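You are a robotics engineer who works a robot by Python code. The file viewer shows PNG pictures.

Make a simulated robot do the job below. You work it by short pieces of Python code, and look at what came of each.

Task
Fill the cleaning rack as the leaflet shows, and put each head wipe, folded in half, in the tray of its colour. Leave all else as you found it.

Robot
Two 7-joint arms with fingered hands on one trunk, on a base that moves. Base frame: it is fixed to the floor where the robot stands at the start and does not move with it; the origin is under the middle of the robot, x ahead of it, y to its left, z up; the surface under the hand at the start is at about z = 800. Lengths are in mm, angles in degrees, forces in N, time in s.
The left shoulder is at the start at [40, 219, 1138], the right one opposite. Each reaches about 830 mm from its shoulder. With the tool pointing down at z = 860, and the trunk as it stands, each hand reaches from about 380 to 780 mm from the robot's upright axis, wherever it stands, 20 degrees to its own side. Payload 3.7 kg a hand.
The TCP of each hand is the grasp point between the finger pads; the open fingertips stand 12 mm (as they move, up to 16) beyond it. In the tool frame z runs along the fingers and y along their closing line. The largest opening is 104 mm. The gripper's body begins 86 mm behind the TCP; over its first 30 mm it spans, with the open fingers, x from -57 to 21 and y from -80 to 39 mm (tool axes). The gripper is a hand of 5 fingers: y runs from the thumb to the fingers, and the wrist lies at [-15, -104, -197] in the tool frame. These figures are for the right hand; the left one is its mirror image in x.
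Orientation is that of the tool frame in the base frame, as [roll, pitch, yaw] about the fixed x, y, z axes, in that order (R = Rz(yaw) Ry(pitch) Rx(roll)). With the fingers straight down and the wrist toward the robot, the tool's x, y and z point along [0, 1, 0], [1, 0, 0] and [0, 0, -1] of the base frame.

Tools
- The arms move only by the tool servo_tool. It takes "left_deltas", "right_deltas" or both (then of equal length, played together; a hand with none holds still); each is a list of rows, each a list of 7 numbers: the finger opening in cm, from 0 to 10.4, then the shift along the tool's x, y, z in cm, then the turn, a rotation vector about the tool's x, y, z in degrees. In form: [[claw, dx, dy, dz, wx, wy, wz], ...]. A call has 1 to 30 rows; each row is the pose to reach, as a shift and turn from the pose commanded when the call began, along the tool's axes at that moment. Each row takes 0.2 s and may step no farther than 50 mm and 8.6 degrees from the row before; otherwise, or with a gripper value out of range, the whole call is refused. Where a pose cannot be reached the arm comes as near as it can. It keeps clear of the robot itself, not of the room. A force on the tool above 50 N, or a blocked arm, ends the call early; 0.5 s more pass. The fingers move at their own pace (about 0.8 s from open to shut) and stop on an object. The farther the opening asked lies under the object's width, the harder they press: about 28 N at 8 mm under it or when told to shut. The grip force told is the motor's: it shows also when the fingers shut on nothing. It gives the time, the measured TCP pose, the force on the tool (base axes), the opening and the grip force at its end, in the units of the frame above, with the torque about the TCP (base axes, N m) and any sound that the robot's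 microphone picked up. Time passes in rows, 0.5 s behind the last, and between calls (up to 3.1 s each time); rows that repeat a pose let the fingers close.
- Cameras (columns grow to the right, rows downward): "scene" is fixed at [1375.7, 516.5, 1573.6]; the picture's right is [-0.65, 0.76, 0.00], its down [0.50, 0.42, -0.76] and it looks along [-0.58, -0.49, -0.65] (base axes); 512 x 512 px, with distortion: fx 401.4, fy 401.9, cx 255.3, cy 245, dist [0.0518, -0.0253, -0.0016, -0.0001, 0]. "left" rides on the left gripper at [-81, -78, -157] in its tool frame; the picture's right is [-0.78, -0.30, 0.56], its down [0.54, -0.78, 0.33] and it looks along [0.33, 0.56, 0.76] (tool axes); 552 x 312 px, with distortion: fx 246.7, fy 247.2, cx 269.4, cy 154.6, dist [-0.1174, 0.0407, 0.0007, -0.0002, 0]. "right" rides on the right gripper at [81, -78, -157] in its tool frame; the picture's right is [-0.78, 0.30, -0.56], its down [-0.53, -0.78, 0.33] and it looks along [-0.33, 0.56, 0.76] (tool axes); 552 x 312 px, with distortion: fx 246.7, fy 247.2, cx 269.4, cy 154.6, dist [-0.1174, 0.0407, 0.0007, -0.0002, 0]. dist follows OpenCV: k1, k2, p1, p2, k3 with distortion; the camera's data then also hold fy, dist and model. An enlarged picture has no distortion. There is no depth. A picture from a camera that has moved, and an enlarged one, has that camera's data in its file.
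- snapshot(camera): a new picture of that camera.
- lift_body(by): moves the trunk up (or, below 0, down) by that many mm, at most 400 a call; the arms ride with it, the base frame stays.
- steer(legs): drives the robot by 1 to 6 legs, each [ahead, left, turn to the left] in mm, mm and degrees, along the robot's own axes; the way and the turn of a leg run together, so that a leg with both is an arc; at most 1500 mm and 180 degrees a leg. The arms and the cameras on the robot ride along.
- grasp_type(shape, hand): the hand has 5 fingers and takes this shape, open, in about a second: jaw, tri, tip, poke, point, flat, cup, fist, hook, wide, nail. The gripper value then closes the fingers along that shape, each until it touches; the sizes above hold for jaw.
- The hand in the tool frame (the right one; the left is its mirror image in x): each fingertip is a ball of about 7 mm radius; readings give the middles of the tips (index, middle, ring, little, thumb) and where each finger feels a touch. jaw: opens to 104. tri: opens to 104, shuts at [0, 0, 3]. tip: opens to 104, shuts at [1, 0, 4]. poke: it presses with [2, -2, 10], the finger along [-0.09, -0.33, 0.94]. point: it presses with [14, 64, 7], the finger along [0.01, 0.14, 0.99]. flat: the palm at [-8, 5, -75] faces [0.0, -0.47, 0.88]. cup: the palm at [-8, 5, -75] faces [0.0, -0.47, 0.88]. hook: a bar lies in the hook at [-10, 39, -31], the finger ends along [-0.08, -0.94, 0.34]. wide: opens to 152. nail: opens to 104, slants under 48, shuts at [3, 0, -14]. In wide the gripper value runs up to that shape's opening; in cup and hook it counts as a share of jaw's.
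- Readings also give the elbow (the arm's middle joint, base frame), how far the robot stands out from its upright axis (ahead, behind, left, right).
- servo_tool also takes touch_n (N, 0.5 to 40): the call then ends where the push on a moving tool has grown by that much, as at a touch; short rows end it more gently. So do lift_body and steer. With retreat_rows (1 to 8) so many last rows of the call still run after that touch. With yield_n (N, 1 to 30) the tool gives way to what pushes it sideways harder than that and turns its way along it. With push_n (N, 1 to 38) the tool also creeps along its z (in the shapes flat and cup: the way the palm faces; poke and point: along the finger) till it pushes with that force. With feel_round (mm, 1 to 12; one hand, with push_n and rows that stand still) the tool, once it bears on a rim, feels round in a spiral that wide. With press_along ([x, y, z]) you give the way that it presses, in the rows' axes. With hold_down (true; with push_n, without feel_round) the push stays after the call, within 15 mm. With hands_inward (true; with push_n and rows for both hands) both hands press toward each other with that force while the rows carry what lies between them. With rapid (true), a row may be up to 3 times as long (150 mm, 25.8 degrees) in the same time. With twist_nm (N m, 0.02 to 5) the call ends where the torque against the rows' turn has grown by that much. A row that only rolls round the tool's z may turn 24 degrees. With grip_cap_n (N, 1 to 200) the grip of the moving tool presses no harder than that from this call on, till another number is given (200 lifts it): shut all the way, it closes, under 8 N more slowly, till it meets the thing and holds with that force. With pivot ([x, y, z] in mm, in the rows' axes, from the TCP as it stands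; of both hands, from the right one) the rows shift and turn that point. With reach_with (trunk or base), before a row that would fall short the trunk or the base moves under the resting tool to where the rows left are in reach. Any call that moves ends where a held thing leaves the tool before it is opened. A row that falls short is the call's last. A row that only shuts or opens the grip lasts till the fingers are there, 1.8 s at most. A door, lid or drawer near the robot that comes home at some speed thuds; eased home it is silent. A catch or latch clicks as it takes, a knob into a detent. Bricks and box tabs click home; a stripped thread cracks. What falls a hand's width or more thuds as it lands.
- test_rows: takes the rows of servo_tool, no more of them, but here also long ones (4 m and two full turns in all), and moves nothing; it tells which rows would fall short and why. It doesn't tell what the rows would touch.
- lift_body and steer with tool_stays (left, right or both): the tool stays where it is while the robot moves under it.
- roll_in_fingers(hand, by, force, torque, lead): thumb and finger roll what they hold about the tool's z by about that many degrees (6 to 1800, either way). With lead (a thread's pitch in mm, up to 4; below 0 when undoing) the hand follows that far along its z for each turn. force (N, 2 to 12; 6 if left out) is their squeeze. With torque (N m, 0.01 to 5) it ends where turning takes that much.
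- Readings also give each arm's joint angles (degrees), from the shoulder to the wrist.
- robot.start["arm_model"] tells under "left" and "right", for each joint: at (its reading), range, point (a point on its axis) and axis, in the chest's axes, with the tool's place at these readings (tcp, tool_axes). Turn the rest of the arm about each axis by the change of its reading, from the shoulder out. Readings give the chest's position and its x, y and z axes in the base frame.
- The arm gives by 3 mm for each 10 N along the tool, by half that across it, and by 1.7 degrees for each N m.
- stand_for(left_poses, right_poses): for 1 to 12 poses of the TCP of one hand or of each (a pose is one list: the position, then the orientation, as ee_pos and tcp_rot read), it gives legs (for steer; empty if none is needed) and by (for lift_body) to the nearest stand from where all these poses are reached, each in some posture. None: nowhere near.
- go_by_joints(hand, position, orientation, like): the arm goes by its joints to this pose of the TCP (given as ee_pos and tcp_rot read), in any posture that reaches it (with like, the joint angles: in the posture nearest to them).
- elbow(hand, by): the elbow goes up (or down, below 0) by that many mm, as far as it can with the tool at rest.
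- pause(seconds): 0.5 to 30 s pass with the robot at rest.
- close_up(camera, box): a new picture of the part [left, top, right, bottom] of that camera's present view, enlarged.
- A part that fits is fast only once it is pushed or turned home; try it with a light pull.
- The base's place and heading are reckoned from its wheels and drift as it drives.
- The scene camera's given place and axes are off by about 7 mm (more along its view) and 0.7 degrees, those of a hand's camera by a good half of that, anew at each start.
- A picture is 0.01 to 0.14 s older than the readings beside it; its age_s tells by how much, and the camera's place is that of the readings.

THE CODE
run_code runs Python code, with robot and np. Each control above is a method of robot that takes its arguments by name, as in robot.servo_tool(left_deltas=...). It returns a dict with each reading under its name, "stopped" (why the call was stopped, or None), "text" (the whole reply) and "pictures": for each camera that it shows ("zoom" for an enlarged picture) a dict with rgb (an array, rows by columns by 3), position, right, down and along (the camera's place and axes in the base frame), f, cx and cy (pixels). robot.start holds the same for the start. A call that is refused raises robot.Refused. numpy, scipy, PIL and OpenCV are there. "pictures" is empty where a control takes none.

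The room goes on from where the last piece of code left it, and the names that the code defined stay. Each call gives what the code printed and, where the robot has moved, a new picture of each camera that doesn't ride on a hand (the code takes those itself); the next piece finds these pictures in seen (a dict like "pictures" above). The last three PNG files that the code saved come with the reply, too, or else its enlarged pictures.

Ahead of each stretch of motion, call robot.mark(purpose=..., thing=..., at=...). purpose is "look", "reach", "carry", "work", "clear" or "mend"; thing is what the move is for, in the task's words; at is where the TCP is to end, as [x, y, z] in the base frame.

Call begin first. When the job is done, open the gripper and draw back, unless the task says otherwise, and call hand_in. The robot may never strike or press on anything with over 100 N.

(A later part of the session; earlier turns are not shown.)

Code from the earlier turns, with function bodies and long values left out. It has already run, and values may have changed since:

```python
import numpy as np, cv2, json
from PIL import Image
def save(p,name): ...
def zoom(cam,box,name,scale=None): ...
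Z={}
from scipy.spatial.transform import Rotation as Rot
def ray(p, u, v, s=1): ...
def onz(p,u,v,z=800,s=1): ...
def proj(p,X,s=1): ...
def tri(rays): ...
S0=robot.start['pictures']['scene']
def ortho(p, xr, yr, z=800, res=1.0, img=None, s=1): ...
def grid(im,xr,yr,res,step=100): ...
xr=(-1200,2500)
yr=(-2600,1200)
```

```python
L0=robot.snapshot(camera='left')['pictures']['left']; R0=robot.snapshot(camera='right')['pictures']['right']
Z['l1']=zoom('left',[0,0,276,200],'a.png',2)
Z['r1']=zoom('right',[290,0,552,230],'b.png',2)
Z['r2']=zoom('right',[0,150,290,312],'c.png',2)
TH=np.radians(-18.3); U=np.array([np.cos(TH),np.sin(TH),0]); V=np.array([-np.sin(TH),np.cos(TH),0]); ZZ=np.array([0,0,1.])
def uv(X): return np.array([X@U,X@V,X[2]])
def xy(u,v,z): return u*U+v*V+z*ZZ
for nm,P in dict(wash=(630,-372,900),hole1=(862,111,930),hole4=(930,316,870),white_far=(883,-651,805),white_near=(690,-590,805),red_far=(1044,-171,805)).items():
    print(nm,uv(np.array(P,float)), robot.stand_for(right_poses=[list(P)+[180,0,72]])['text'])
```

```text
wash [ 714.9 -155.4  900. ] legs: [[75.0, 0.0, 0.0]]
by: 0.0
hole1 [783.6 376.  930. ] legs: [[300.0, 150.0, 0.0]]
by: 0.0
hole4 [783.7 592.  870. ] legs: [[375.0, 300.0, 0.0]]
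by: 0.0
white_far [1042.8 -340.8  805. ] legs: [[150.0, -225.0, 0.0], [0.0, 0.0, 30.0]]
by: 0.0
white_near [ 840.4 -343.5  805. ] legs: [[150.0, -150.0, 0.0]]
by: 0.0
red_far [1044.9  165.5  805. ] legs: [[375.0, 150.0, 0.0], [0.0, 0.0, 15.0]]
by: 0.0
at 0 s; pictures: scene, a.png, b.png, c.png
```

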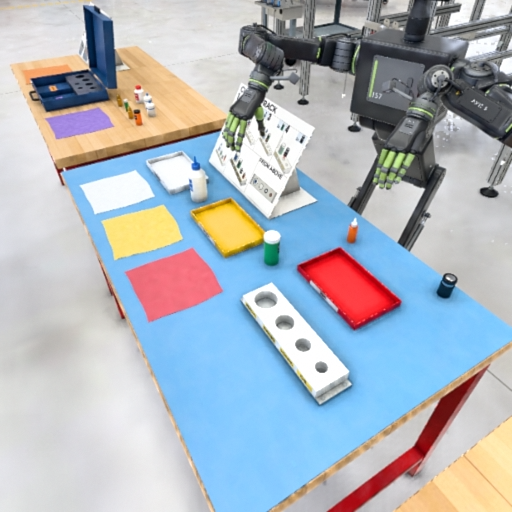

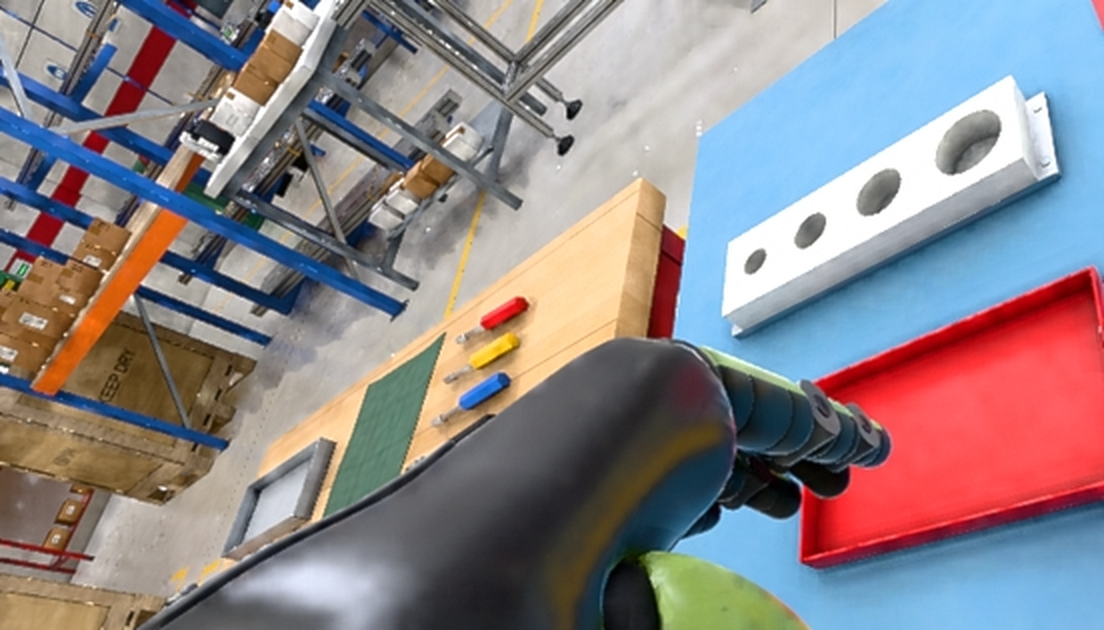

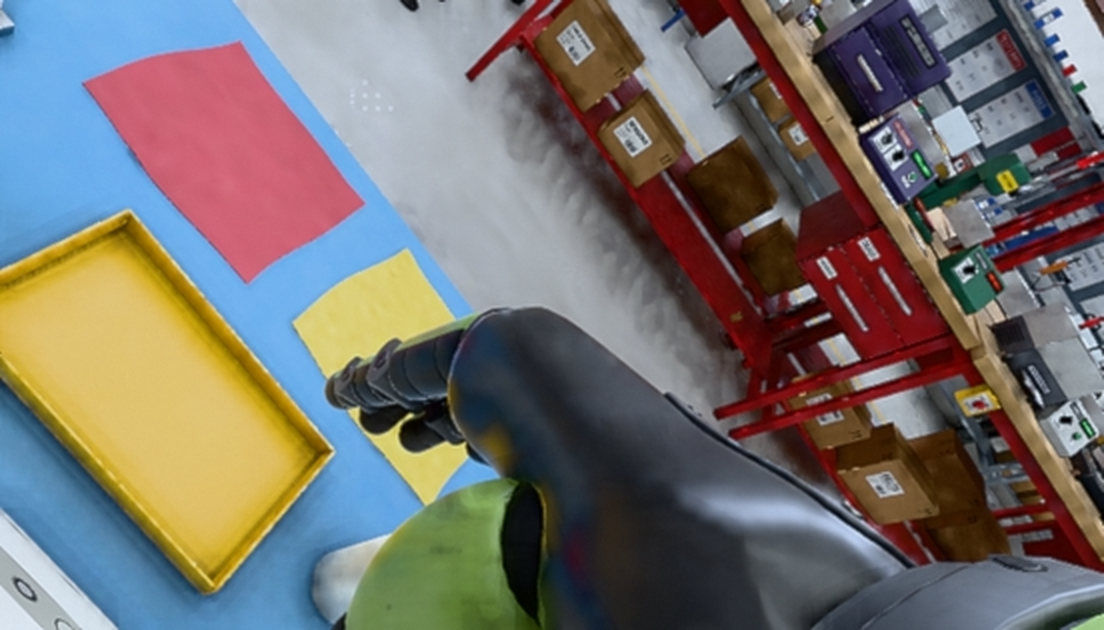

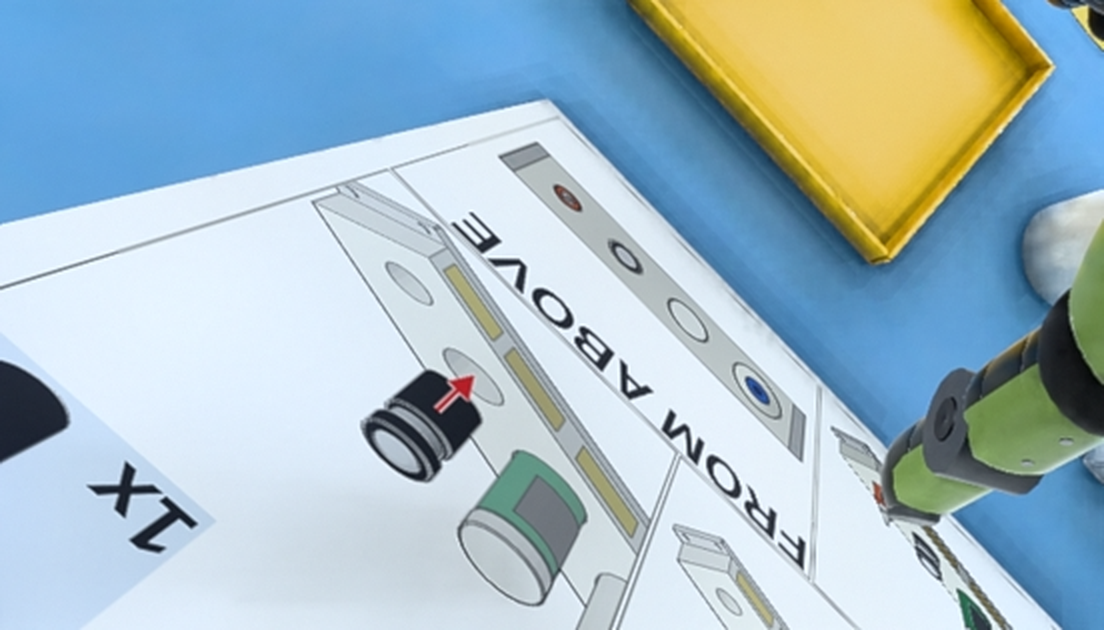

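```python
def onplane(p,u,v,n,c,s=1):
    o,d=ray(p,u,v,s); return o+d*(c-o@n)/(d@n)
print('leaflet bottom', uv(onz(Z['g'],780,366,s=2)), uv(onz(Z['d'],843,250,s=2)), uv(onz(S0,317,201)))
print('leaflet top', uv(onplane(Z['b'],960,458,V,69,s=2)))
print('leaf corner from right cam',uv(onz(Z['r2'],548,99,z=803,s=2)))
print('far bench legs',[uv(onz(Z['r1'],*q,z=0,s=2)) for q in [(470,78),(716,413),(732,435),(410,8)]])
print('left stuff',[uv(onz(Z['l1'],*q,z=0,s=2)) for q in [(575,108),(565,146),(518,207),(412,287),(403,310),(268,342),(228,445),(215,480),(165,500),(450,310),(540,5)]])
for z in (800,850,900): print('left table',z,[uv(onz(Z['l1'],*q,z=z,s=2)) for q in [(641,178),(272,440),(610,335)]])
for z in (800,850,900): print('right table',z,[uv(onz(Z['h'],*q,z=z,s=2)) for q in [(6,392),(762,273),(268,962)]])
print('blue corners',uv(onz(S0,62,171)),uv(onz(Z['l1'],700,135,s=2)),uv(onz(S0,511,343)),uv(onz(S0,300,487)))
print('behind robot feet',[uv(onz(S0,*q,z=0)) for q in [(278,87),(303,102),(354,129),(489,193),(344,96)]])
print('table leg', uv(onz(S0,414,474,z=0)), uv(onz(S0,122,319,z=0)), uv(onz(S0,64,185,z=0)))
Z['k']=zoom('scene',[330,0,512,260],'a.png',2)
Z['k2']=zoom('left',[280,200,552,312],'b.png',2)
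Z['k3']=zoom('scene',[180,0,350,130],'c.png',2)
```

```text
leaflet bottom [578.1  69.4 800. ] [ 578.6 -357.5  800. ] [384.2  67.8 800. ]
leaflet top [ 427.7   69.  1068.8]
leaf corner from right cam [591.4  79.  803. ]
far bench legs [array([3374.5,  333. ,    0. ]), array([ 3386., -1581.,     0.]), array([ 3385.5, -1719.7,     0. ]), array([3305.2,  699.7,    0. ])]
left stuff [array([3604.3, 2825.6,    0. ]), array([3346. , 2839.3,    0. ]), array([3156. , 3176.6,    0. ]), array([3207.1, 4264.5,    0. ]), array([3055.4, 4290.4,    0. ]), array([4071.5, 7084.3,    0. ]), array([3095.5, 7018.3,    0. ]), array([2791.6, 6980.6,    0. ]), array([3026.3, 8397.5,    0. ]), array([2744.3, 3642.7,    0. ]), array([5162.6, 3595.1,    0. ])]
left table 800 [array([1094.1,  846.9,  800. ]), array([1119.6, 2058.1,  800. ]), array([852.6, 858.6, 800. ])]
left table 850 [array([994.7, 765. , 850. ]), array([1016.8, 1817.6,  850. ]), array([784.8, 775.1, 850. ])]
left table 900 [array([895.3, 683. , 900. ]), array([ 914.1, 1577.1,  900. ]), array([717. , 691.7, 900. ])]
right table 800 [array([ 1075.9, -1985.2,   800. ]), array([  304.6, -2000.9,   800. ]), array([1079.9, -667.3,  800. ])]
right table 850 [array([ 1080.3, -1797.3,   850. ]), array([  358.8, -1811.9,   850. ]), array([1084. , -564.6,  850. ])]
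right table 900 [array([ 1084.7, -1609.4,   900. ]), array([  413.1, -1623. ,   900. ]), array([1088.1, -461.8,  900. ])]
blue corners [1074.7 -572.   800. ] [1093.9  737.3  800. ] [359.6 746.4 800. ] [944.  740.6 800. ]
behind robot feet [array([-1368.6, -2757.2,     0. ]), array([-1353.1, -2278. ,    -0. ]), array([-1372.2, -1538. ,     0. ]), array([-1471.9,  -271.5,     0. ]), array([-1806.1, -2182.5,     0. ])]
table leg [362.7 727.4   0. ] [1049.3 -502.1    0. ] [ 1032.1 -1909.      0. ]
at 0 s; pictures: a.png, b.png, c.png
```

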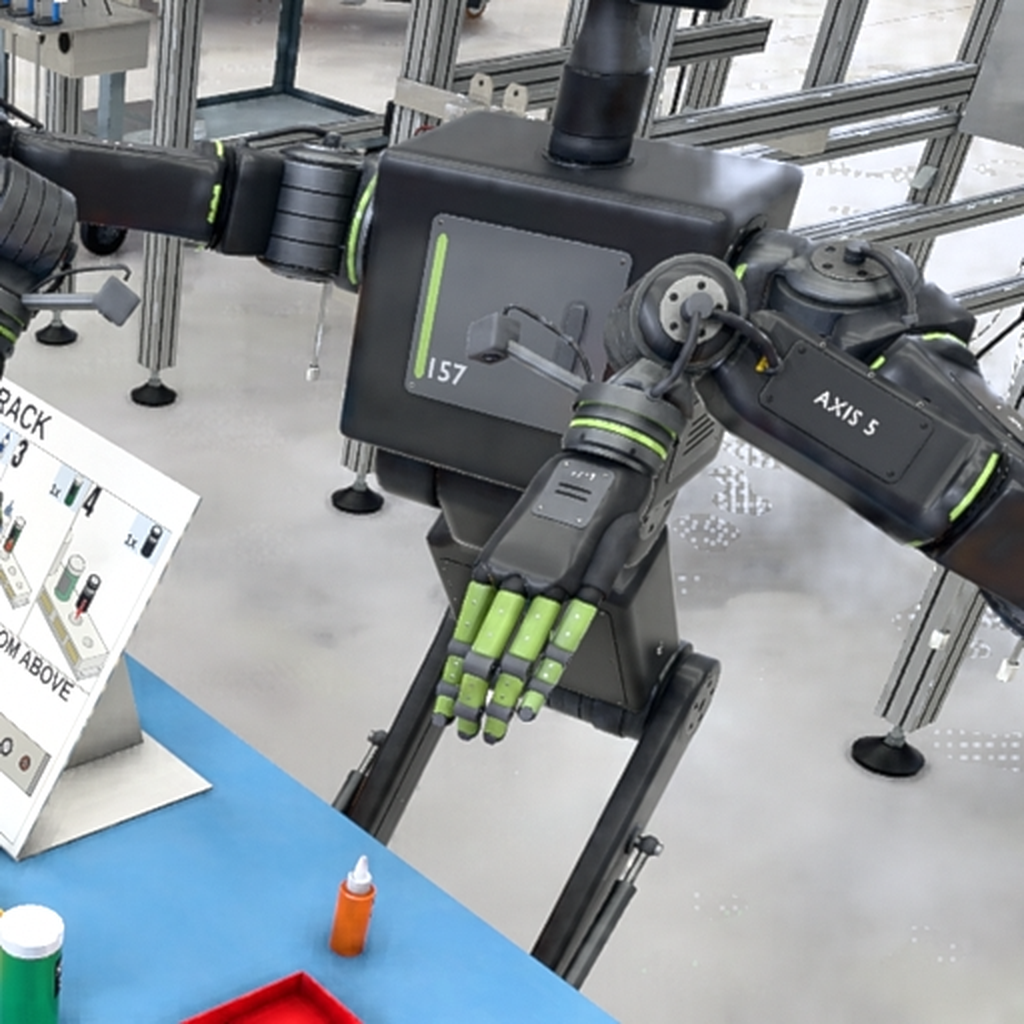

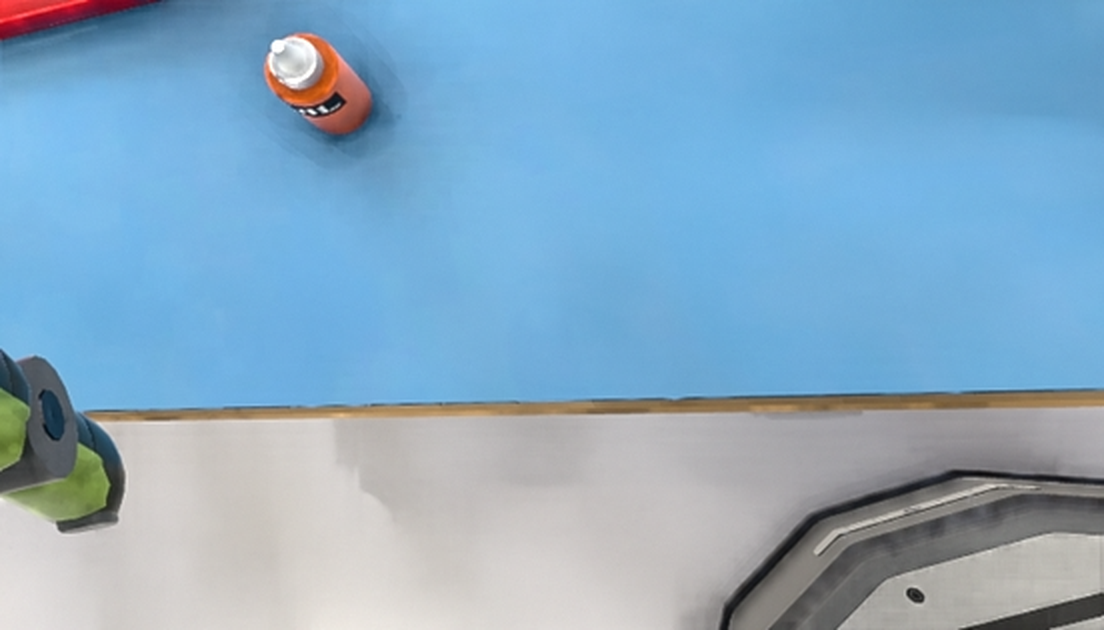

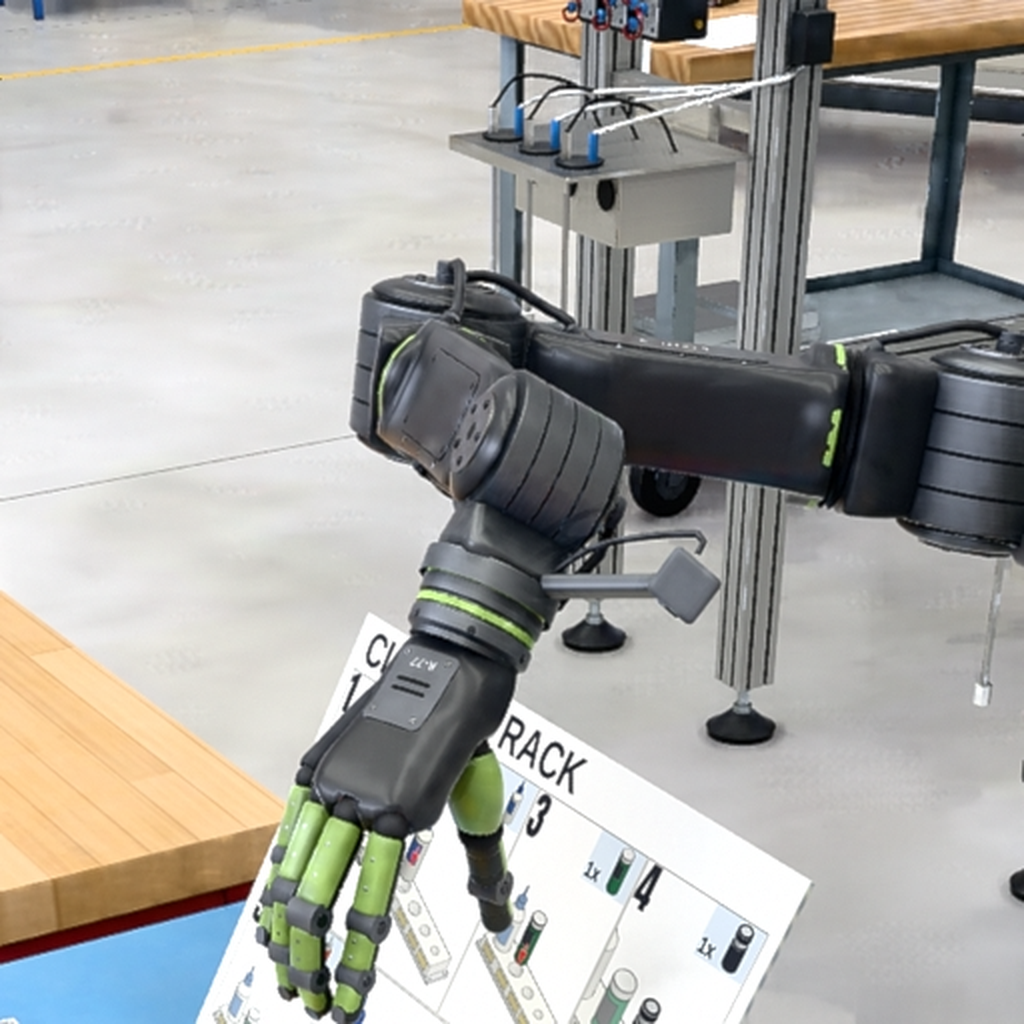

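```python
from scipy.optimize import least_squares
def circ(c,r,z,n=72):
    a=np.linspace(0,2*np.pi,n+1); return np.stack([c[0]+r*np.cos(a),c[1]+r*np.sin(a),np.full(n+1,z)],1)
def draw(p,polys,name,s=2,col=(255,0,255),pts=None):
    im=np.array(Image.fromarray(np.asarray(p['rgb']).astype(np.uint8)).resize((int(p['rgb'].shape[1]*s),int(p['rgb'].shape[0]*s)),Image.LANCZOS))
    for P in polys:
        q=proj(p,P,s); cv2.polylines(im,[np.round(q*8).astype(np.int32)],False,col,1,cv2.LINE_AA,3)
    if pts is not None:
        for q in proj(p,pts,s): cv2.circle(im,(int(q[0]*8),int(q[1]*8)),24,(255,0,0),1,cv2.LINE_AA,3)
    Image.fromarray(im).save(name); return im
def fitcirc(p,pix,z,s=2):
    P=np.array([onz(p,*q,z=z,s=s) for q in pix])
    f=lambda a:np.hypot(P[:,0]-a[0],P[:,1]-a[1])-a[2]
    r=least_squares(f,[P[:,0].mean(),P[:,1].mean(),20]); return r.x,r.fun
# wash bottom arc
print('wash',fitcirc(Z['d'],[(640,665),(655,692),(690,707),(730,710),(775,703),(810,683),(823,655)],800))
print('swab',fitcirc(Z['g'],[(735,755),(748,780),(775,794),(805,798),(840,792),(864,776),(873,755)],800))
print('loupe',fitcirc(Z['i'],[(385,570),(395,600),(425,625),(470,640),(510,639),(540,623)],800))
print('oil',fitcirc(Z['f'],[(157,308),(163,321),(182,330),(203,327),(213,317)],800))
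for nm,pix in dict(h1=[(178,220),(264,155),(350,217),(264,284),(200,265),(327,176),(203,174),(327,262)],h2=[(330,386),(400,330),(473,387),(403,443)],h3=[(475,549),(535,499),(595,550),(537,600)],h4=[(619,711),(668,668),(717,712),(670,755)]).items():
    print(nm,fitcirc(Z['c'],pix,835))
def height(p,c,u,v,s=2):
    o,d=ray(p,u,v,s); t=((np.array(c[:2])-o[:2])@d[:2])/(d[:2]@d[:2]); X=o+t*d; return X[2]-800, np.linalg.norm(X[:2]-c[:2])
print('wash tip',height(Z['d'],np.array([630.3,-372.1]),678,185),'captop',height(Z['d'],np.array([630.3,-372.1]),688,276),'capbot',height(Z['d'],np.array([630.3,-372.1]),693,322),'shoulder',height(Z['d'],np.array([630.3,-372.1]),703,385))
print('swab top',height(Z['g'],np.array([717.1,12.7]),810,517))
print('oil tip',height(Z['f'],np.array([492.1,136.3]),214,158),'shoulder',height(Z['f'],np.array([492.1,136.3]),204,213))
print('loupe top',height(Z['i'],np.array([523.5,424.1]),549,394))
print('rack height', [height(Z['c'],onz(Z['c'],624,934,z=805,s=2),628,888)])
```

```text
wash (array([ 631.4, -370.4,   27.3]), array([ 0.1,  0.1, -0.2, -0.4,  0.4,  0.3, -0.3]))
swab (array([715.7,  11.3,  21.1]), array([-0.2,  0.4,  0.1, -0.2, -0.1,  0.1,  0. ]))
loupe (array([526.1, 423.6,  16.1]), array([-0.3,  0.3,  0.3, -0.2, -0.3,  0.3]))
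oil (array([493.6, 137.1,  12. ]), array([-0.1, -0. ,  0.3, -0.4,  0.2]))
h1 (array([861.7, 110.7,  28.5]), array([-0.1, -0.1,  0.3, -0.2,  0.8,  0.3, -0.4, -0.6]))
h2 (array([887.3, 187.8,  22.3]), array([ 0.1, -0.1,  0.1, -0.1]))
h3 (array([909.9, 255.1,  17.9]), array([-0.,  0., -0.,  0.]))
h4 (array([930.2, 315.8,  14. ]), array([-0.1,  0.1, -0.1,  0.1]))
wash tip (np.float64(156.07555156204194), np.float64(0.5131535773970137)) captop (np.float64(127.70058697627599), np.float64(0.49353617554532425)) capbot (np.float64(113.04119756027728), np.float64(0.49873794754884265)) shoulder (np.float64(92.52003800871921), np.float64(0.3830869989845724))
swab top (np.float64(93.14616818004583), np.float64(0.7045643988466849))
oil tip (np.float64(82.58405855591343), np.float64(0.7030888206872765)) shoulder (np.float64(53.60518823922041), np.float64(0.24558936673935133))
loupe top (np.float64(55.926967302913795), np.float64(0.7279207306308352))
rack height [(np.float64(28.914795571839136), np.float64(1.2424850615381189))]
at 0 s; pictures: none, as the robot has not moved
```

```python
Y=np.array([0,1.,0]);X_=np.array([1.,0,0])
print('chest corners',[onplane(Z['k'],*q,Y,-150,s=2) for q in [(343,432),(385,153)]],[onplane(Z['k'],*q,Y,150,s=2) for q in [(722,212),(800,170)]])
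print('waist',[onplane(Z['k'],*q,Y,-110,s=2) for q in [(378,470),(430,540),(455,600)]])
print('link L',[onplane(Z['k'],*q,Y,140,s=2) for q in [(700,690),(560,985)]])
print('base front',[onz(Z['k2'],*q,z=z,s=2) for q in [(955,472),(810,520),(722,610)] for z in (100,200,300)])
AM=robot.start['arm_model']
def fk(hand,q):
    m=AM[hand]; R=np.eye(3); t=np.zeros(3); pts=[]
    for i in range(7):
        p=np.array(m['point'][i]); a=np.array(m['axis'][i]); a=a/np.linalg.norm(a)
        pts.append(R@p+t)
        Ri=Rot.from_rotvec(a*np.radians(q[i]-m['at'][i])).as_matrix()
        t=t+R@(p-Ri@p); R=R@Ri
    T=np.array(m['tool_axes']).T
    return R@np.array(m['tcp'])+t, R@T, np.array(pts)
def rpy2R(a): return Rot.from_euler('xyz',a,degrees=True).as_matrix()
def R2rpy(R): return Rot.from_matrix(R).as_euler('xyz',degrees=True)
def Rz(a): return Rot.from_euler('z',a,degrees=True).as_matrix()
def ik(hand,P,R,chestP,chestR,q0,w=0.02,elbow_z=None):
    Pc=chestR.T@(np.array(P)-chestP); Rc=chestR.T@R
    rg=np.array(AM[hand]['range']); q0=np.clip(q0,rg[:,0]+1.1,rg[:,1]-1.1)
    def f(q):
        p,r,pts=fk(hand,q)
        e=[p-Pc,np.degrees(Rot.from_matrix(r@Rc.T).as_rotvec())*3,w*(q-q0)]
        if elbow_z is not None: e.append([0.05*((chestR@pts[3]+chestP)[2]-elbow_z)])
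        return np.concatenate(e)
    s=least_squares(f,q0,bounds=(rg[:,0]+1,rg[:,1]-1))
    p,r,pts=fk(hand,s.x)
    return s.x,np.linalg.norm(s.fun[:3]),np.linalg.norm(s.fun[3:6])/3,(chestR@pts.T).T+chestP
THd=-18.3
def Rdown(yaw=0,tilt=0,side=0,head=THd):
    # yaw: turn of the hand to the left from 'wrist toward the robot'; tilt: fingers swung forward; side: fingers swung to the left
    R0=np.array([[0,1,0],[1,0,0],[0,0,-1.]]).T
    return Rz(head+yaw)@Rot.from_euler('y',-tilt,degrees=True).as_matrix()@Rot.from_euler('x',side,degrees=True).as_matrix()@R0
q0={h:np.array(AM[h]['at']) for h in AM}
def tryall(su,sv,cz,head,tasks):
    cp=xy(su,sv,cz); cR=Rz(head)
    for nm,h,P,R in tasks:
        q,e,er,pts=ik(h,xy(*P),R,cp,cR,q0[h])
        print(f'{nm:8s}',h,'err',round(e,1),round(er,1),q,'elbow',uv(pts[3]),'wrist',uv(pts[5]))
tasks=[('wash','right',(715,-154,922),Rdown(-10)),('washup','right',(715,-154,1020),Rdown(-10)),('h1','right',(783,376,960),Rdown(15)),('h1dn','right',(783,376,925),Rdown(15)),
 ('swab','left',(676,236,880),Rdown(0)),('h2','left',(783,457,888),Rdown(0)),('loupe','left',(366,567,848),Rdown(30)),('h3','left',(783,528,853),Rdown(0)),('oil','left',(425,285,848),Rdown(-30)),('h4','left',(783,592,853),Rdown(0))]
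for st in [(80,230,1190),(120,250,1190)]:
    print(st); tryall(*st,THd,tasks)
```

```text
chest corners [array([  65. , -150. ,  981.7]), array([  68.6, -150. , 1216.6])] [array([ 150.7,  150. , 1243.9]), array([  -4.8,  150. , 1239.8])]
waist [array([  63.7, -110. ,  956.5]), array([ -82. , -110. ,  833.9]), array([-180.1, -110. ,  727.2])]
link L [array([-281.,  140.,  666.]), array([-105.5,  140. ,  360.8])]
base front [array([251.4, -47.7, 100. ]), array([263.9, -33.6, 200. ]), array([276.5, -19.5, 300. ]), array([249.6,  55.7, 100. ]), array([262.3,  60.3, 200. ]), array([275. ,  64.8, 300. ]), array([212.1, 149.6, 100. ]), array([228.3, 145.5, 200. ]), array([244.5, 141.4, 300. ])]
(80, 230, 1190)
wash     right err 0.0 0.0 [  85.3   51.3  -96.4   70.  -112.    48.5 -140.8] elbow [ 330.4 -224.3 1171.5] wrist [ 609.5 -150.6 1119.2]
washup   right err 0.0 0.0 [  94.6   52.3  -92.8   71.5 -107.4   60.  -145.8] elbow [ 326.7 -227.8 1207.1] wrist [ 609.5 -150.6 1217.2]
h1       right err 21.8 7.3 [  84.8  -22.   -90.    14.9 -111.5   45.1 -149.7] elbow [ 403.   148.4 1165.6] wrist [ 648.2  308.  1144.1]
h1dn     right err 24.2 7.7 [  81.2  -22.   -90.    14.4 -114.5   41.8 -148.5] elbow [ 400.8  148.4 1147.3] wrist [ 645.3  306.1 1109.7]
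swab     left err 0.0 0.0 [ 67.5  12.  -76.8  75.1  33.9 -74.2  64.3] elbow [ 410.   496.  1075.3] wrist [ 571.6  251.  1077.2]
h2       left err 0.0 0.0 [ 70.3  24.3 -67.2  49.3  51.5 -54.9  26.8] elbow [ 399.7  562.7 1098.5] wrist [ 678.5  472.  1085.2]
loupe    left err 7.2 1.3 [ 44.7  86.9 -87.7 143.   15.1 -74.2 106.2] elbow [ 144.5  764.9 1164.8] wrist [ 276.6  532.9 1042.9]
h3       left err 0.0 0.0 [ 67.3  27.  -63.9  40.7  57.2 -48.2  13.8] elbow [ 389.4  577.2 1086.9] wrist [ 678.5  543.  1050.2]
oil      left err 0.0 0.0 [ 49.8  40.9 -82.4 132.1  23.3 -75.6  60.1] elbow [ 312.7  641.8 1029.9] wrist [ 342.1  350.2 1045.2]
h4       left err 0.1 0.0 [ 68.   27.8 -58.3  30.2  63.6 -46.4  -1.9] elbow [ 389.2  582.2 1092.8] wrist [ 678.4  607.  1050.2]
(120, 250, 1190)
wash     right err 0.0 0.0 [  86.4   59.8  -98.2   80.3 -114.1   48.3 -138. ] elbow [ 334.  -233.1 1177. ] wrist [ 609.5 -150.6 1119.2]
washup   right err 0.0 0.0 [  95.8   60.8  -93.8   81.7 -108.1   60.6 -143.9] elbow [ 329.1 -236.1 1207.2] wrist [ 609.5 -150.6 1217.2]
h1       right err 0.4 0.2 [  86.3  -22.   -90.5   16.3 -109.    53.5 -150.6] elbow [ 443.5  168.4 1172.7] wrist [ 685.2  333.9 1157. ]
h1dn     right err 1.7 0.6 [  82.4  -22.   -90.5   15.9 -112.    50.  -149.5] elbow [ 441.6  168.4 1153.4] wrist [ 682.9  332.2 1121.3]
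swab     left err 0.0 0.0 [ 66.1  12.1 -78.2  83.6  31.6 -80.   70.5] elbow [ 446.8  516.5 1067.8] wrist [ 571.6  251.  1077.2]
h2       left err 0.0 0.0 [ 67.4  30.5 -68.7  66.8  46.7 -60.1  38.3] elbow [ 421.7  613.9 1089.1] wrist [ 678.5  472.  1085.2]
loupe    left err 32.7 6.2 [ 49.6  87.2 -96.7 143.   15.6 -70.6 107.3] elbow [ 182.8  785.1 1166.2] wrist [ 305.6  554.4 1032.7]
h3       left err 0.0 0.0 [ 63.6  35.4 -66.9  61.6  51.1 -52.4  29. ] elbow [ 402.3  638.  1078.4] wrist [ 678.5  543.  1050.2]
oil      left err 0.0 0.0 [ 48.5  36.5 -86.9 136.7  17.5 -82.9  65.9] elbow [ 358.7  641.7 1015.1] wrist [ 342.1  350.2 1045.2]
h4       left err 0.0 0.0 [ 62.7  39.1 -63.4  56.3  57.7 -49.6  17.3] elbow [ 390.7  655.3 1081.1] wrist [ 678.5  607.  1050.2]
at 0 s; pictures: none, as the robot has not moved
```

```python
tasks=[('wash','right',(715,-154,922),Rdown(-20)),('washup','right',(715,-154,1020),Rdown(-20)),('h1','right',(783,376,980),Rdown(25)),('h1dn','right',(783,376,928),Rdown(25)),
 ('swab','left',(676,236,880),Rdown(-20)),('h2','left',(783,457,888),Rdown(-5)),('loupe','left',(366,567,848),Rdown(-50)),('h3','left',(783,528,853),Rdown(0)),('oil','left',(425,285,848),Rdown(-40)),('h4','left',(783,592,853),Rdown(0))]
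for st in [(115,320,1210)]:
    print(st); tryall(*st,THd,tasks)
print(robot.stand_for(right_poses=[list(xy(*P))+list(R2rpy(R)) for n,h,P,R in tasks if h=='right'],left_poses=[list(xy(*P))+list(R2rpy(R)) for n,h,P,R in tasks if h=='left'])['text'])
Z['t1']=zoom('scene',[330,330,512,512],'a.png',2)
Z['t2']=zoom('left',[280,0,552,154],'b.png',2)
Z['t3']=zoom('right',[0,0,330,187],'c.png',2)
```

```text
(115, 320, 1210)
wash     right err 0.0 0.0 [  83.7   59.7  -98.3   69.9 -113.2   45.9 -137.1] elbow [ 328.4 -162.9 1188.8] wrist [ 611.7 -132.4 1119.2]
washup   right err 0.0 0.0 [  93.7   61.6  -94.7   72.7 -109.2   58.3 -142.7] elbow [ 320.6 -168.7 1220.4] wrist [ 611.7 -132.4 1217.2]
h1       right err 0.0 0.0 [  86.4   -2.   -90.    41.2 -106.1   52.6 -156.7] elbow [ 468.2  132.2 1191.3] wrist [ 694.6  318.3 1177.2]
h1dn     right err 0.0 0.0 [  81.5   -3.6  -91.6   37.6 -107.7   47.6 -157.5] elbow [ 464.4  140.6 1164. ] wrist [ 694.6  318.3 1125.2]
swab     left err 0.0 0.0 [ 65.7   4.5 -79.3  72.1  36.4 -65.2  51.5] elbow [ 444.   544.2 1084.1] wrist [ 583.   285.8 1077.2]
h2       left err 0.0 0.0 [ 67.3  21.8 -71.1  61.2  45.3 -57.6  37.9] elbow [ 433.6  639.3 1101.1] wrist [ 680.2  481.1 1085.2]
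loupe    left err 0.0 0.0 [ 44.6  91.1 -91.1 138.   42.  -24.   15.4] elbow [ 162.2  856.8 1200.4] wrist [ 310.4  656.6 1045.2]
h3       left err 0.0 0.0 [ 63.7  27.4 -70.4  59.3  45.1 -52.7  37.5] elbow [ 416.1  668.5 1088.7] wrist [ 678.5  543.  1050.2]
oil      left err 0.0 0.0 [ 50.4  25.  -89.8 125.7  19.5 -77.4  59.9] elbow [ 381.   655.  1022.5] wrist [ 354.7  363.6 1045.2]
h4       left err 0.0 0.0 [ 62.7  32.9 -67.7  57.5  50.6 -49.6  28.5] elbow [ 401.9  696.  1091.3] wrist [ 678.5  607.  1050.2]
legs: [[300.0, 150.0, 0.0], [0.0, 0.0, 15.0]]
by: 0.0
at 0 s; pictures: scene, a.png, b.png, c.png
```

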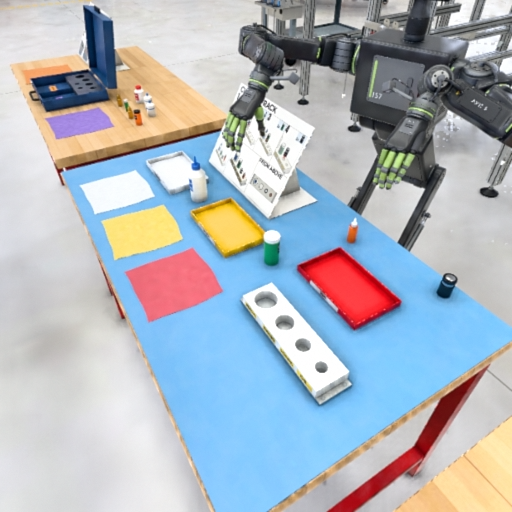

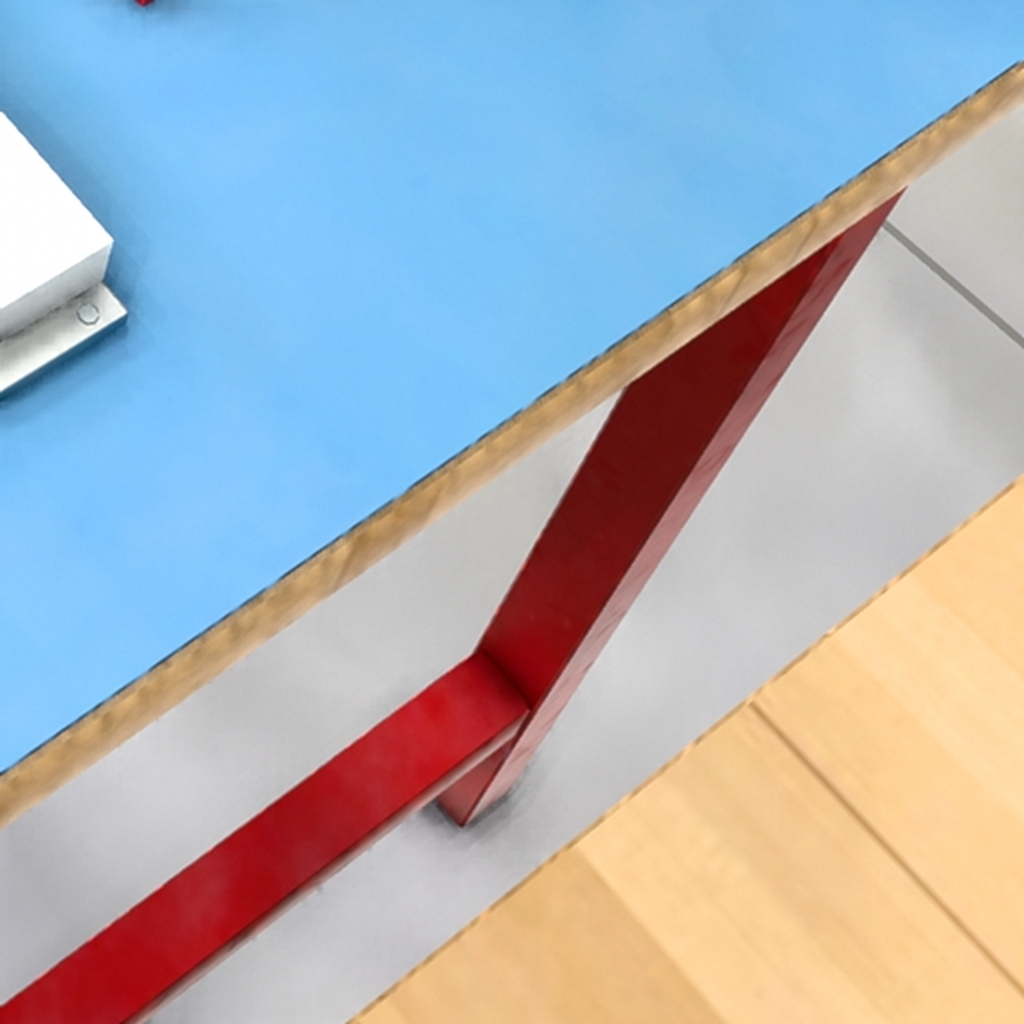

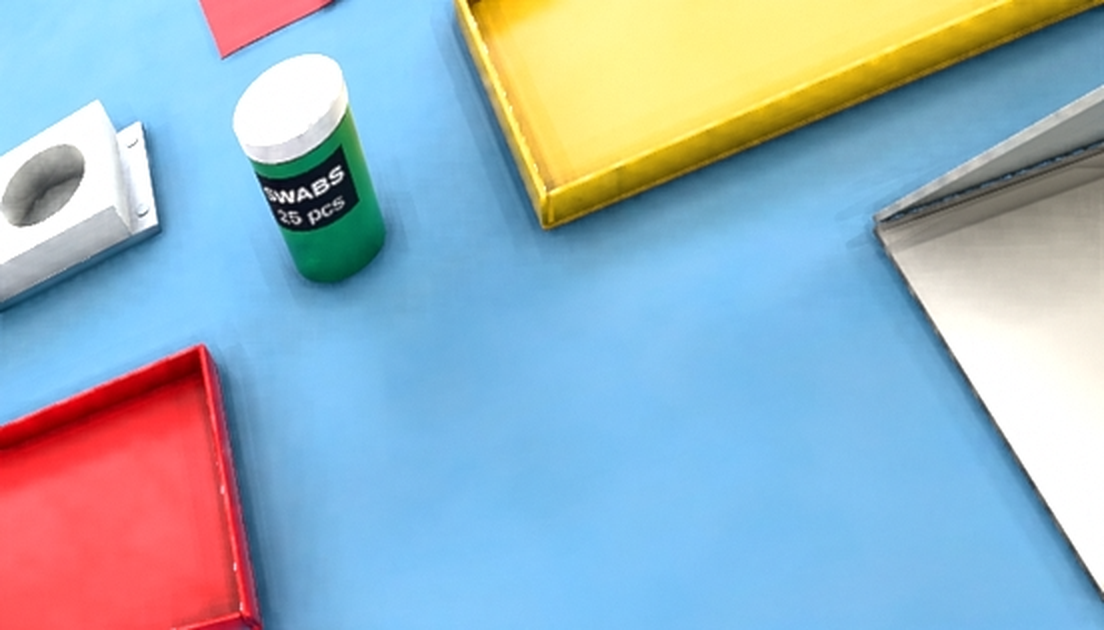

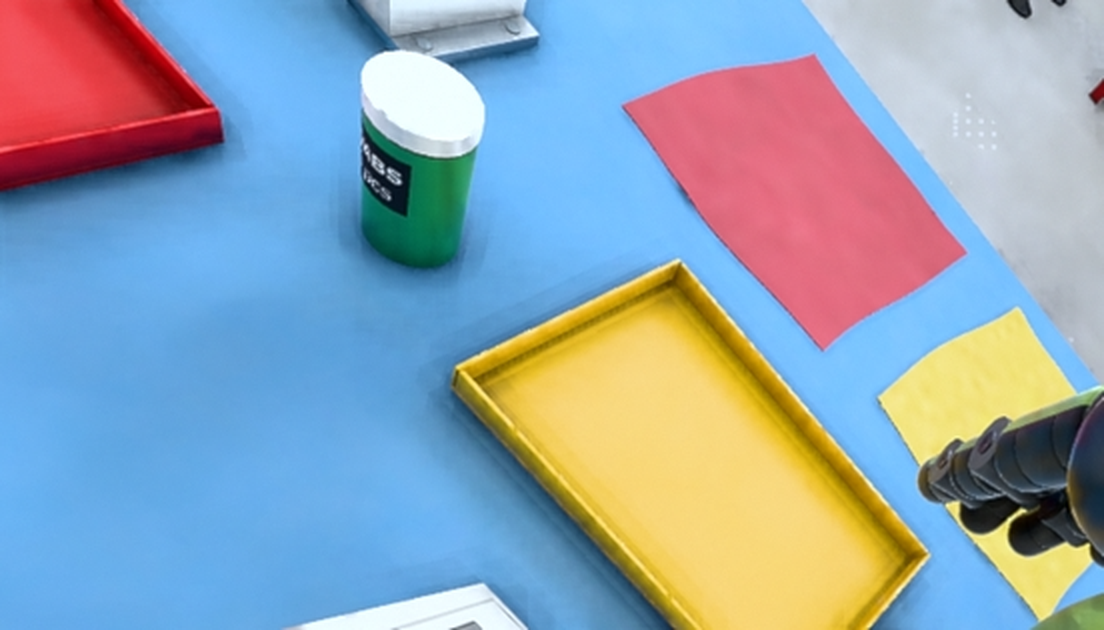

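```python
OBS=[]   # (pic, cam, stand, name, u, v, s, sigma_mm)
FIX=[]   # (pic, cam, stand, X reported, u, v, s, sigma_mm)
ZC={}    # name -> (height over table, sigma)
def ob(p,cam,st,d,s=2,sig=0.7):
    for k,(u,v) in d.items(): OBS.append((p,cam,st,k,u,v,s,sig))
ob(Z['e'],'scene',0,dict(rFR=(325,675),rNR=(735,526),rNL=(920,790),rFL=(471,976),yFR=(188,369),yNR=(561,269),yNL=(676,476),yFL=(266,601),wFR=(62,156),wNR=(393,62),wNL=(508,217),wFL=(150,327)))
ob(Z['t3'],'right',0,dict(rNL=(623,105),rFL=(814,55),rFR=(967,253),rNR=(823,350),yNL=(878,398),yFL=(1018,308),ytFL=(679,260),ytNL=(456,368),ytFR=(929,554),rtFR=(219,108),swab=(423,96),leaf=(484,585)),sig=1.0)
ob(Z['t2'],'left',0,dict(rNL=(222,57),ytNL=(547,190),rtFR=(204,345),kFR=(98,100),swab=(289,100)),sig=1.0)
ob(Z['g'],'scene',0,dict(ytFR=(50,289),ytNR=(428,160),ytFL=(366,677),swab=(810,517)))
ob(Z['f'],'scene',0,dict(rtNR=(108,354),rtNL=(527,720),rtFL=(208,884),oiltip=(214,159)))
ob(Z['c'],'scene',0,dict(kFR=(93,190),kNR=(306,94),kNL=(869,742),kFL=(628,888),h1=(264,219),h2=(401,386),h3=(535,549),h4=(668,711)),sig=0.4)
ob(Z['l1'],'left',0,dict(kFR=(1012,75),kFL=(727,241),h1=(969,143),h2=(879,191),h3=(810,230),h4=(755,261),rtFR=(1095,268)),sig=1.0)
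ob(Z['k2'],'left',0,dict(oiltip=(278,46)))
ob(Z['d'],'scene',0,dict(washtip=(678,185),wtFR=(128,234),wtNR=(538,122),wtNL=(836,428),wtFL=(393,564)))
ob(Z['i'],'scene',0,dict(loupe=(549,394)))
for k in 'rFR rNR rNL rFL yFR yNR yNL yFL wFR wNR wNL wFL'.split(): ZC[k]=(1.5,1)
for k in 'ytFL ytNL ytFR ytNR rtFR rtNR rtNL rtFL wtFR wtNR wtNL wtFL'.split(): ZC[k]=(20,1)
for k in 'kFR kNR kNL kFL h1 h2 h3 h4'.split(): ZC[k]=(34,1)
ZC.update(swab=(93,2),oiltip=(82,2),washtip=(156,2),loupe=(56,2),leaf=(3,3))
def tips(r,h):
    return np.array(r[h+'_ee_pos'])+np.array(r[h+'_fingertips'])@rpy2R(r[h+'_tcp_rot']).T
Z['rt']=zoom('scene',[200,90,285,175],'a.png'); Z['lt']=zoom('scene',[355,125,440,210],'a.png')
draw(Z['rt'],[],'a.png',pts=tips(robot.start,'right')); draw(Z['lt'],[],'b.png',pts=tips(robot.start,'left'))
print(proj(Z['rt'],tips(robot.start,'right'),2),proj(Z['lt'],tips(robot.start,'left'),2))
```

```text
[[463.1 751.4]
 [407.8 731.1]
 [355.3 696.7]
 [314.3 600.7]
 [756.1 568.8]] [[238.2 737.9]
 [308.5 774.3]
 [387.9 790.2]
 [479.2 727.1]
 [517.5 521.5]]
at 0 s; pictures: a.png, b.png
```

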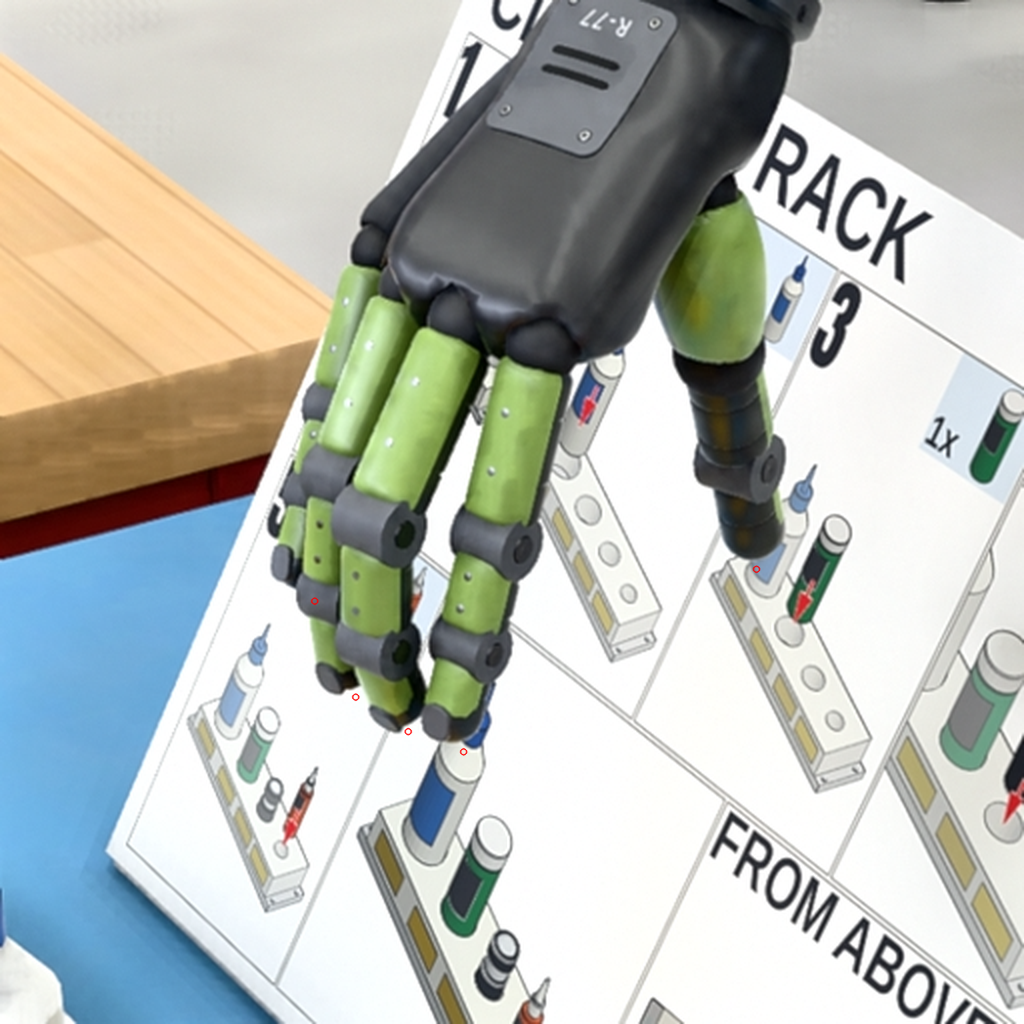

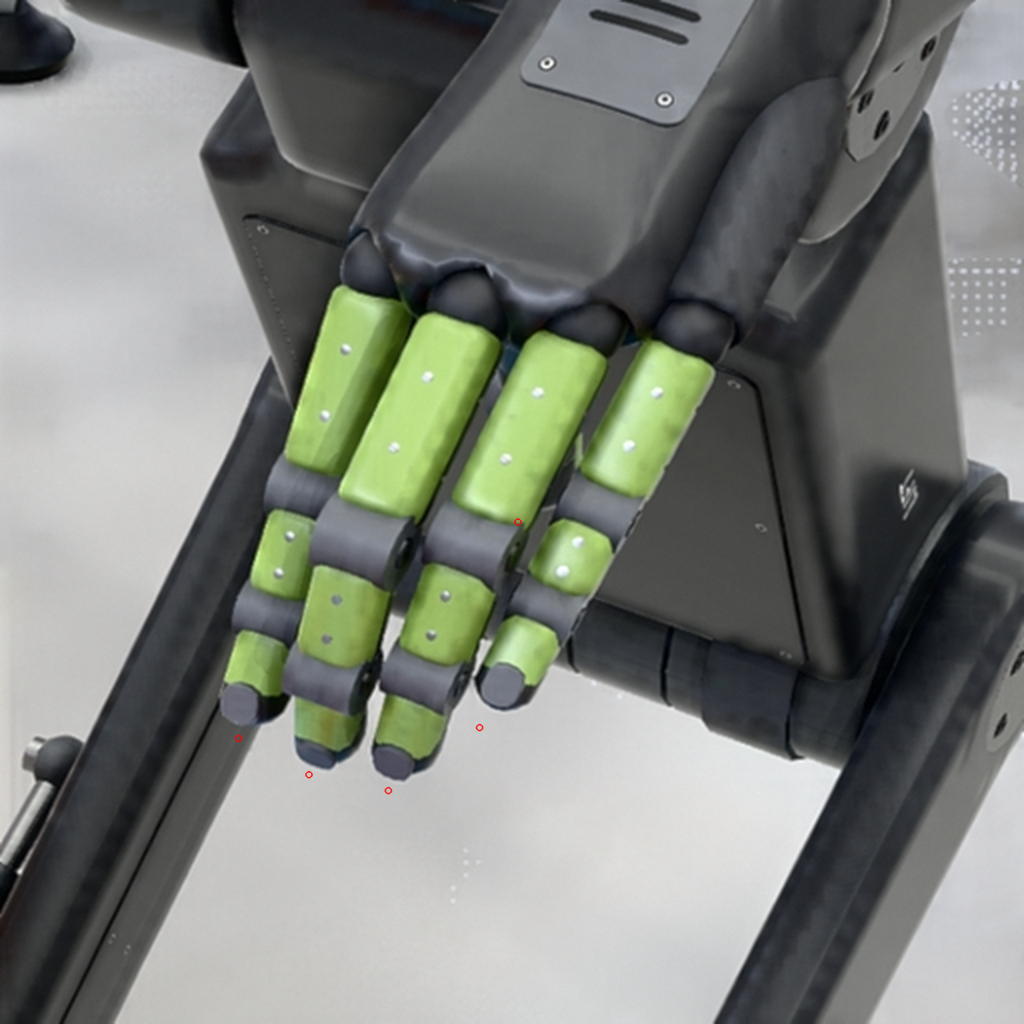

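```python
tr=tips(robot.start,'right'); tl=tips(robot.start,'left')
for X,q in zip([tr[0],tr[1],tr[4]],[(451,713),(396,702),(751,528)]): FIX.append((Z['rt'],'scene',0,X,*q,2,1.5))
for X,q in zip(tl[:4],[(252,694),(327,735),(404,748),(508,679)]): FIX.append((Z['lt'],'scene',0,X,*q,2,1.5))
CAL=dict(scene=np.zeros(6),left=np.zeros(6),right=np.zeros(6)); STAND={0:np.zeros(3)}; LM={}; TZ=800.
def toW(X,b):  # reported -> world ; b = dx,dy,dyaw about a centre near the table
    C=np.array([700.,0,0]); return (np.array(X,float)-C)@Rz(b[2]).T+C+np.array([b[0],b[1],0])
def toRep(X,b):
    C=np.array([700.,0,0]); return (np.array(X,float)-C-np.array([b[0],b[1],0]))@Rz(b[2])+C
def corr(p,cam,b=None,cal=None):
    c=(cal or CAL)[cam]; A=np.array([p['right'],p['down'],p['along']]).T
    A=Rot.from_matrix(A).as_matrix()
    q=dict(p); pos=np.array(p['position'])+A@c[:3]; A=A@Rot.from_rotvec(np.radians(c[3:])).as_matrix()
    if cam!='scene' and b is not None: pos=toW(pos,b); A=Rz(b[2])@A
    q['position']=pos; q['right'],q['down'],q['along']=A.T
    return q
def nrm(p,u,v,s):
    q=dict(p); q['position']=np.zeros(3); q['right'],q['down'],q['along']=np.eye(3)
    return ray(q,u,v,s)[1]
def solve(verbose=True,thr=2.0):
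    global TZ
    names=sorted({o[3] for o in OBS}); sts=sorted(k for k in STAND if k!=0)
    for o in OBS:
        if o[3] not in LM: LM[o[3]]=onz(corr(o[0],o[1],STAND[o[2]]),o[4],o[5],TZ+ZC.get(o[3],(0,0))[0],o[6])
    dO=[nrm(o[0],o[4],o[5],o[6]) for o in OBS]; dF=[nrm(o[0],o[4],o[5],o[6]) for o in FIX]
    x0=np.concatenate([CAL['scene'],CAL['left'],CAL['right'],[TZ]]+[STAND[k] for k in sts]+[LM[k] for k in names])
    def unpack(x):
        cal=dict(scene=x[:6],left=x[6:12],right=x[12:18]); st={0:np.zeros(3)}
        for i,k in enumerate(sts): st[k]=x[19+3*i:22+3*i]
        n=19+3*len(sts); lm={k:x[n+3*i:n+3*i+3] for i,k in enumerate(names)}
        return cal,x[18],st,lm
    def f(x,det=False):
        cal,tz,st,lm=unpack(x); cache={}; res=[]; D=[]
        def cp(p,cam,s):
            k=(id(p),s)
            if k not in cache:
                q=corr(p,cam,st[s],cal); cache[k]=(q['position'],np.array([q['right'],q['down'],q['along']]))
            return cache[k]
        for o,d in list(zip(OBS,dO))+list(zip(FIX,dF)):
            pos,A=cp(o[0],o[1],o[2]); X=lm[o[3]] if isinstance(o[3],str) else toW(o[3],st[o[2]])
            c=A@(X-pos); e=(c-d*(c[2]/d[2]))[:2]; res.append(e/o[7]); D.append((o[1],o[2],o[3] if isinstance(o[3],str) else 'fix',e))
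        if det: return D
        for k in names:
            if k in ZC: res.append([(lm[k][2]-tz-ZC[k][0])/ZC[k][1]])
        res+= [cal['scene']/np.array([5,5,10,.5,.5,.5]),cal['left']/np.array([2.5,2.5,4,.3,.3,.3]),cal['right']/np.array([2.5,2.5,4,.3,.3,.3]),[(tz-TZP[0])/TZP[1]]]
        for k in sts: res.append(st[k]/np.array([200,200,10]))
        return np.concatenate(res)
    s=least_squares(f,x0,loss='soft_l1',f_scale=2,x_scale=1.0)
    cal,tz,st,lm=unpack(s.x); CAL.update(cal); STAND.update(st); LM.update(lm); TZ=tz
    if verbose:
        with np.printoptions(precision=2): print(CAL,'TZ',round(TZ,1),STAND)
        for d in f(s.x,True):
            if np.linalg.norm(d[3])>thr: print('res',d)
TZP=(800,5)
solve(thr=1.5)
for k in sorted(LM): print(k,uv(LM[k]))
```

```text
{'scene': array([ 0.87,  1.2 , 13.93, -0.2 , -0.05,  0.38]), 'left': array([-0.95,  0.48,  7.52, -0.07,  0.07, -0.04]), 'right': array([-0.36,  1.13, -2.66,  0.08, -0.06, -0.01])} TZ 799.7 {0: array([0., 0., 0.])}
res ('left', 0, 'ytNL', array([0.2, 1.5]))
res ('scene', 0, 'fix', array([-1.5,  0.7]))
h1 [785.3 377.  832.9]
h2 [786.4 457.3 833.7]
h3 [786.9 527.4 833.9]
h4 [787.3 590.4 833.9]
kFL [830.2 627.3 834.8]
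kFR [826.9 337.2 833.4]
kNL [745.9 627.1 833.7]
kNR [743.4 337.7 833.7]
leaf [588.7  78.6 802.7]
loupe [377.8 568.6 855.7]
oiltip [437.2 292.3 882.7]
rFL [1044.4  267.3  801.1]
rFR [1041.2   72.   801.1]
rNL [847.8 272.2 801. ]
rNR [843.5  76.2 801.4]
rtFL [646.8 537.  819.7]
rtFR [642.  308.6 819.1]
rtNL [501.5 541.5 819.7]
rtNR [498.6 311.4 819.7]
swab [680.6 240.9 890.7]
wFL [1039.2 -231.9  801.2]
wFR [1038.8 -426.6  801.2]
wNL [ 841.4 -230.2  801.2]
wNR [ 840.7 -427.7  801.2]
washtip [ 718.7 -140.2  955.7]
wtFL [ 792.9 -212.1  819.7]
wtFR [ 791.7 -441.6  819.7]
wtNL [ 648.2 -211.3  819.7]
wtNR [ 646.8 -441.3  819.7]
yFL [1049.5   10.1  801.1]
yFR [1032.1 -184.9  801.2]
yNL [852.9  28.3 802.1]
yNR [ 834.9 -167.3  801.2]
ytFL [785.3 163.3 819.6]
ytFR [784.1 -65.4 819.6]
ytNL [642.1 163.6 820.3]
ytNR [639.1 -65.3 819.7]
at 0 s; pictures: none, as the robot has not moved
```

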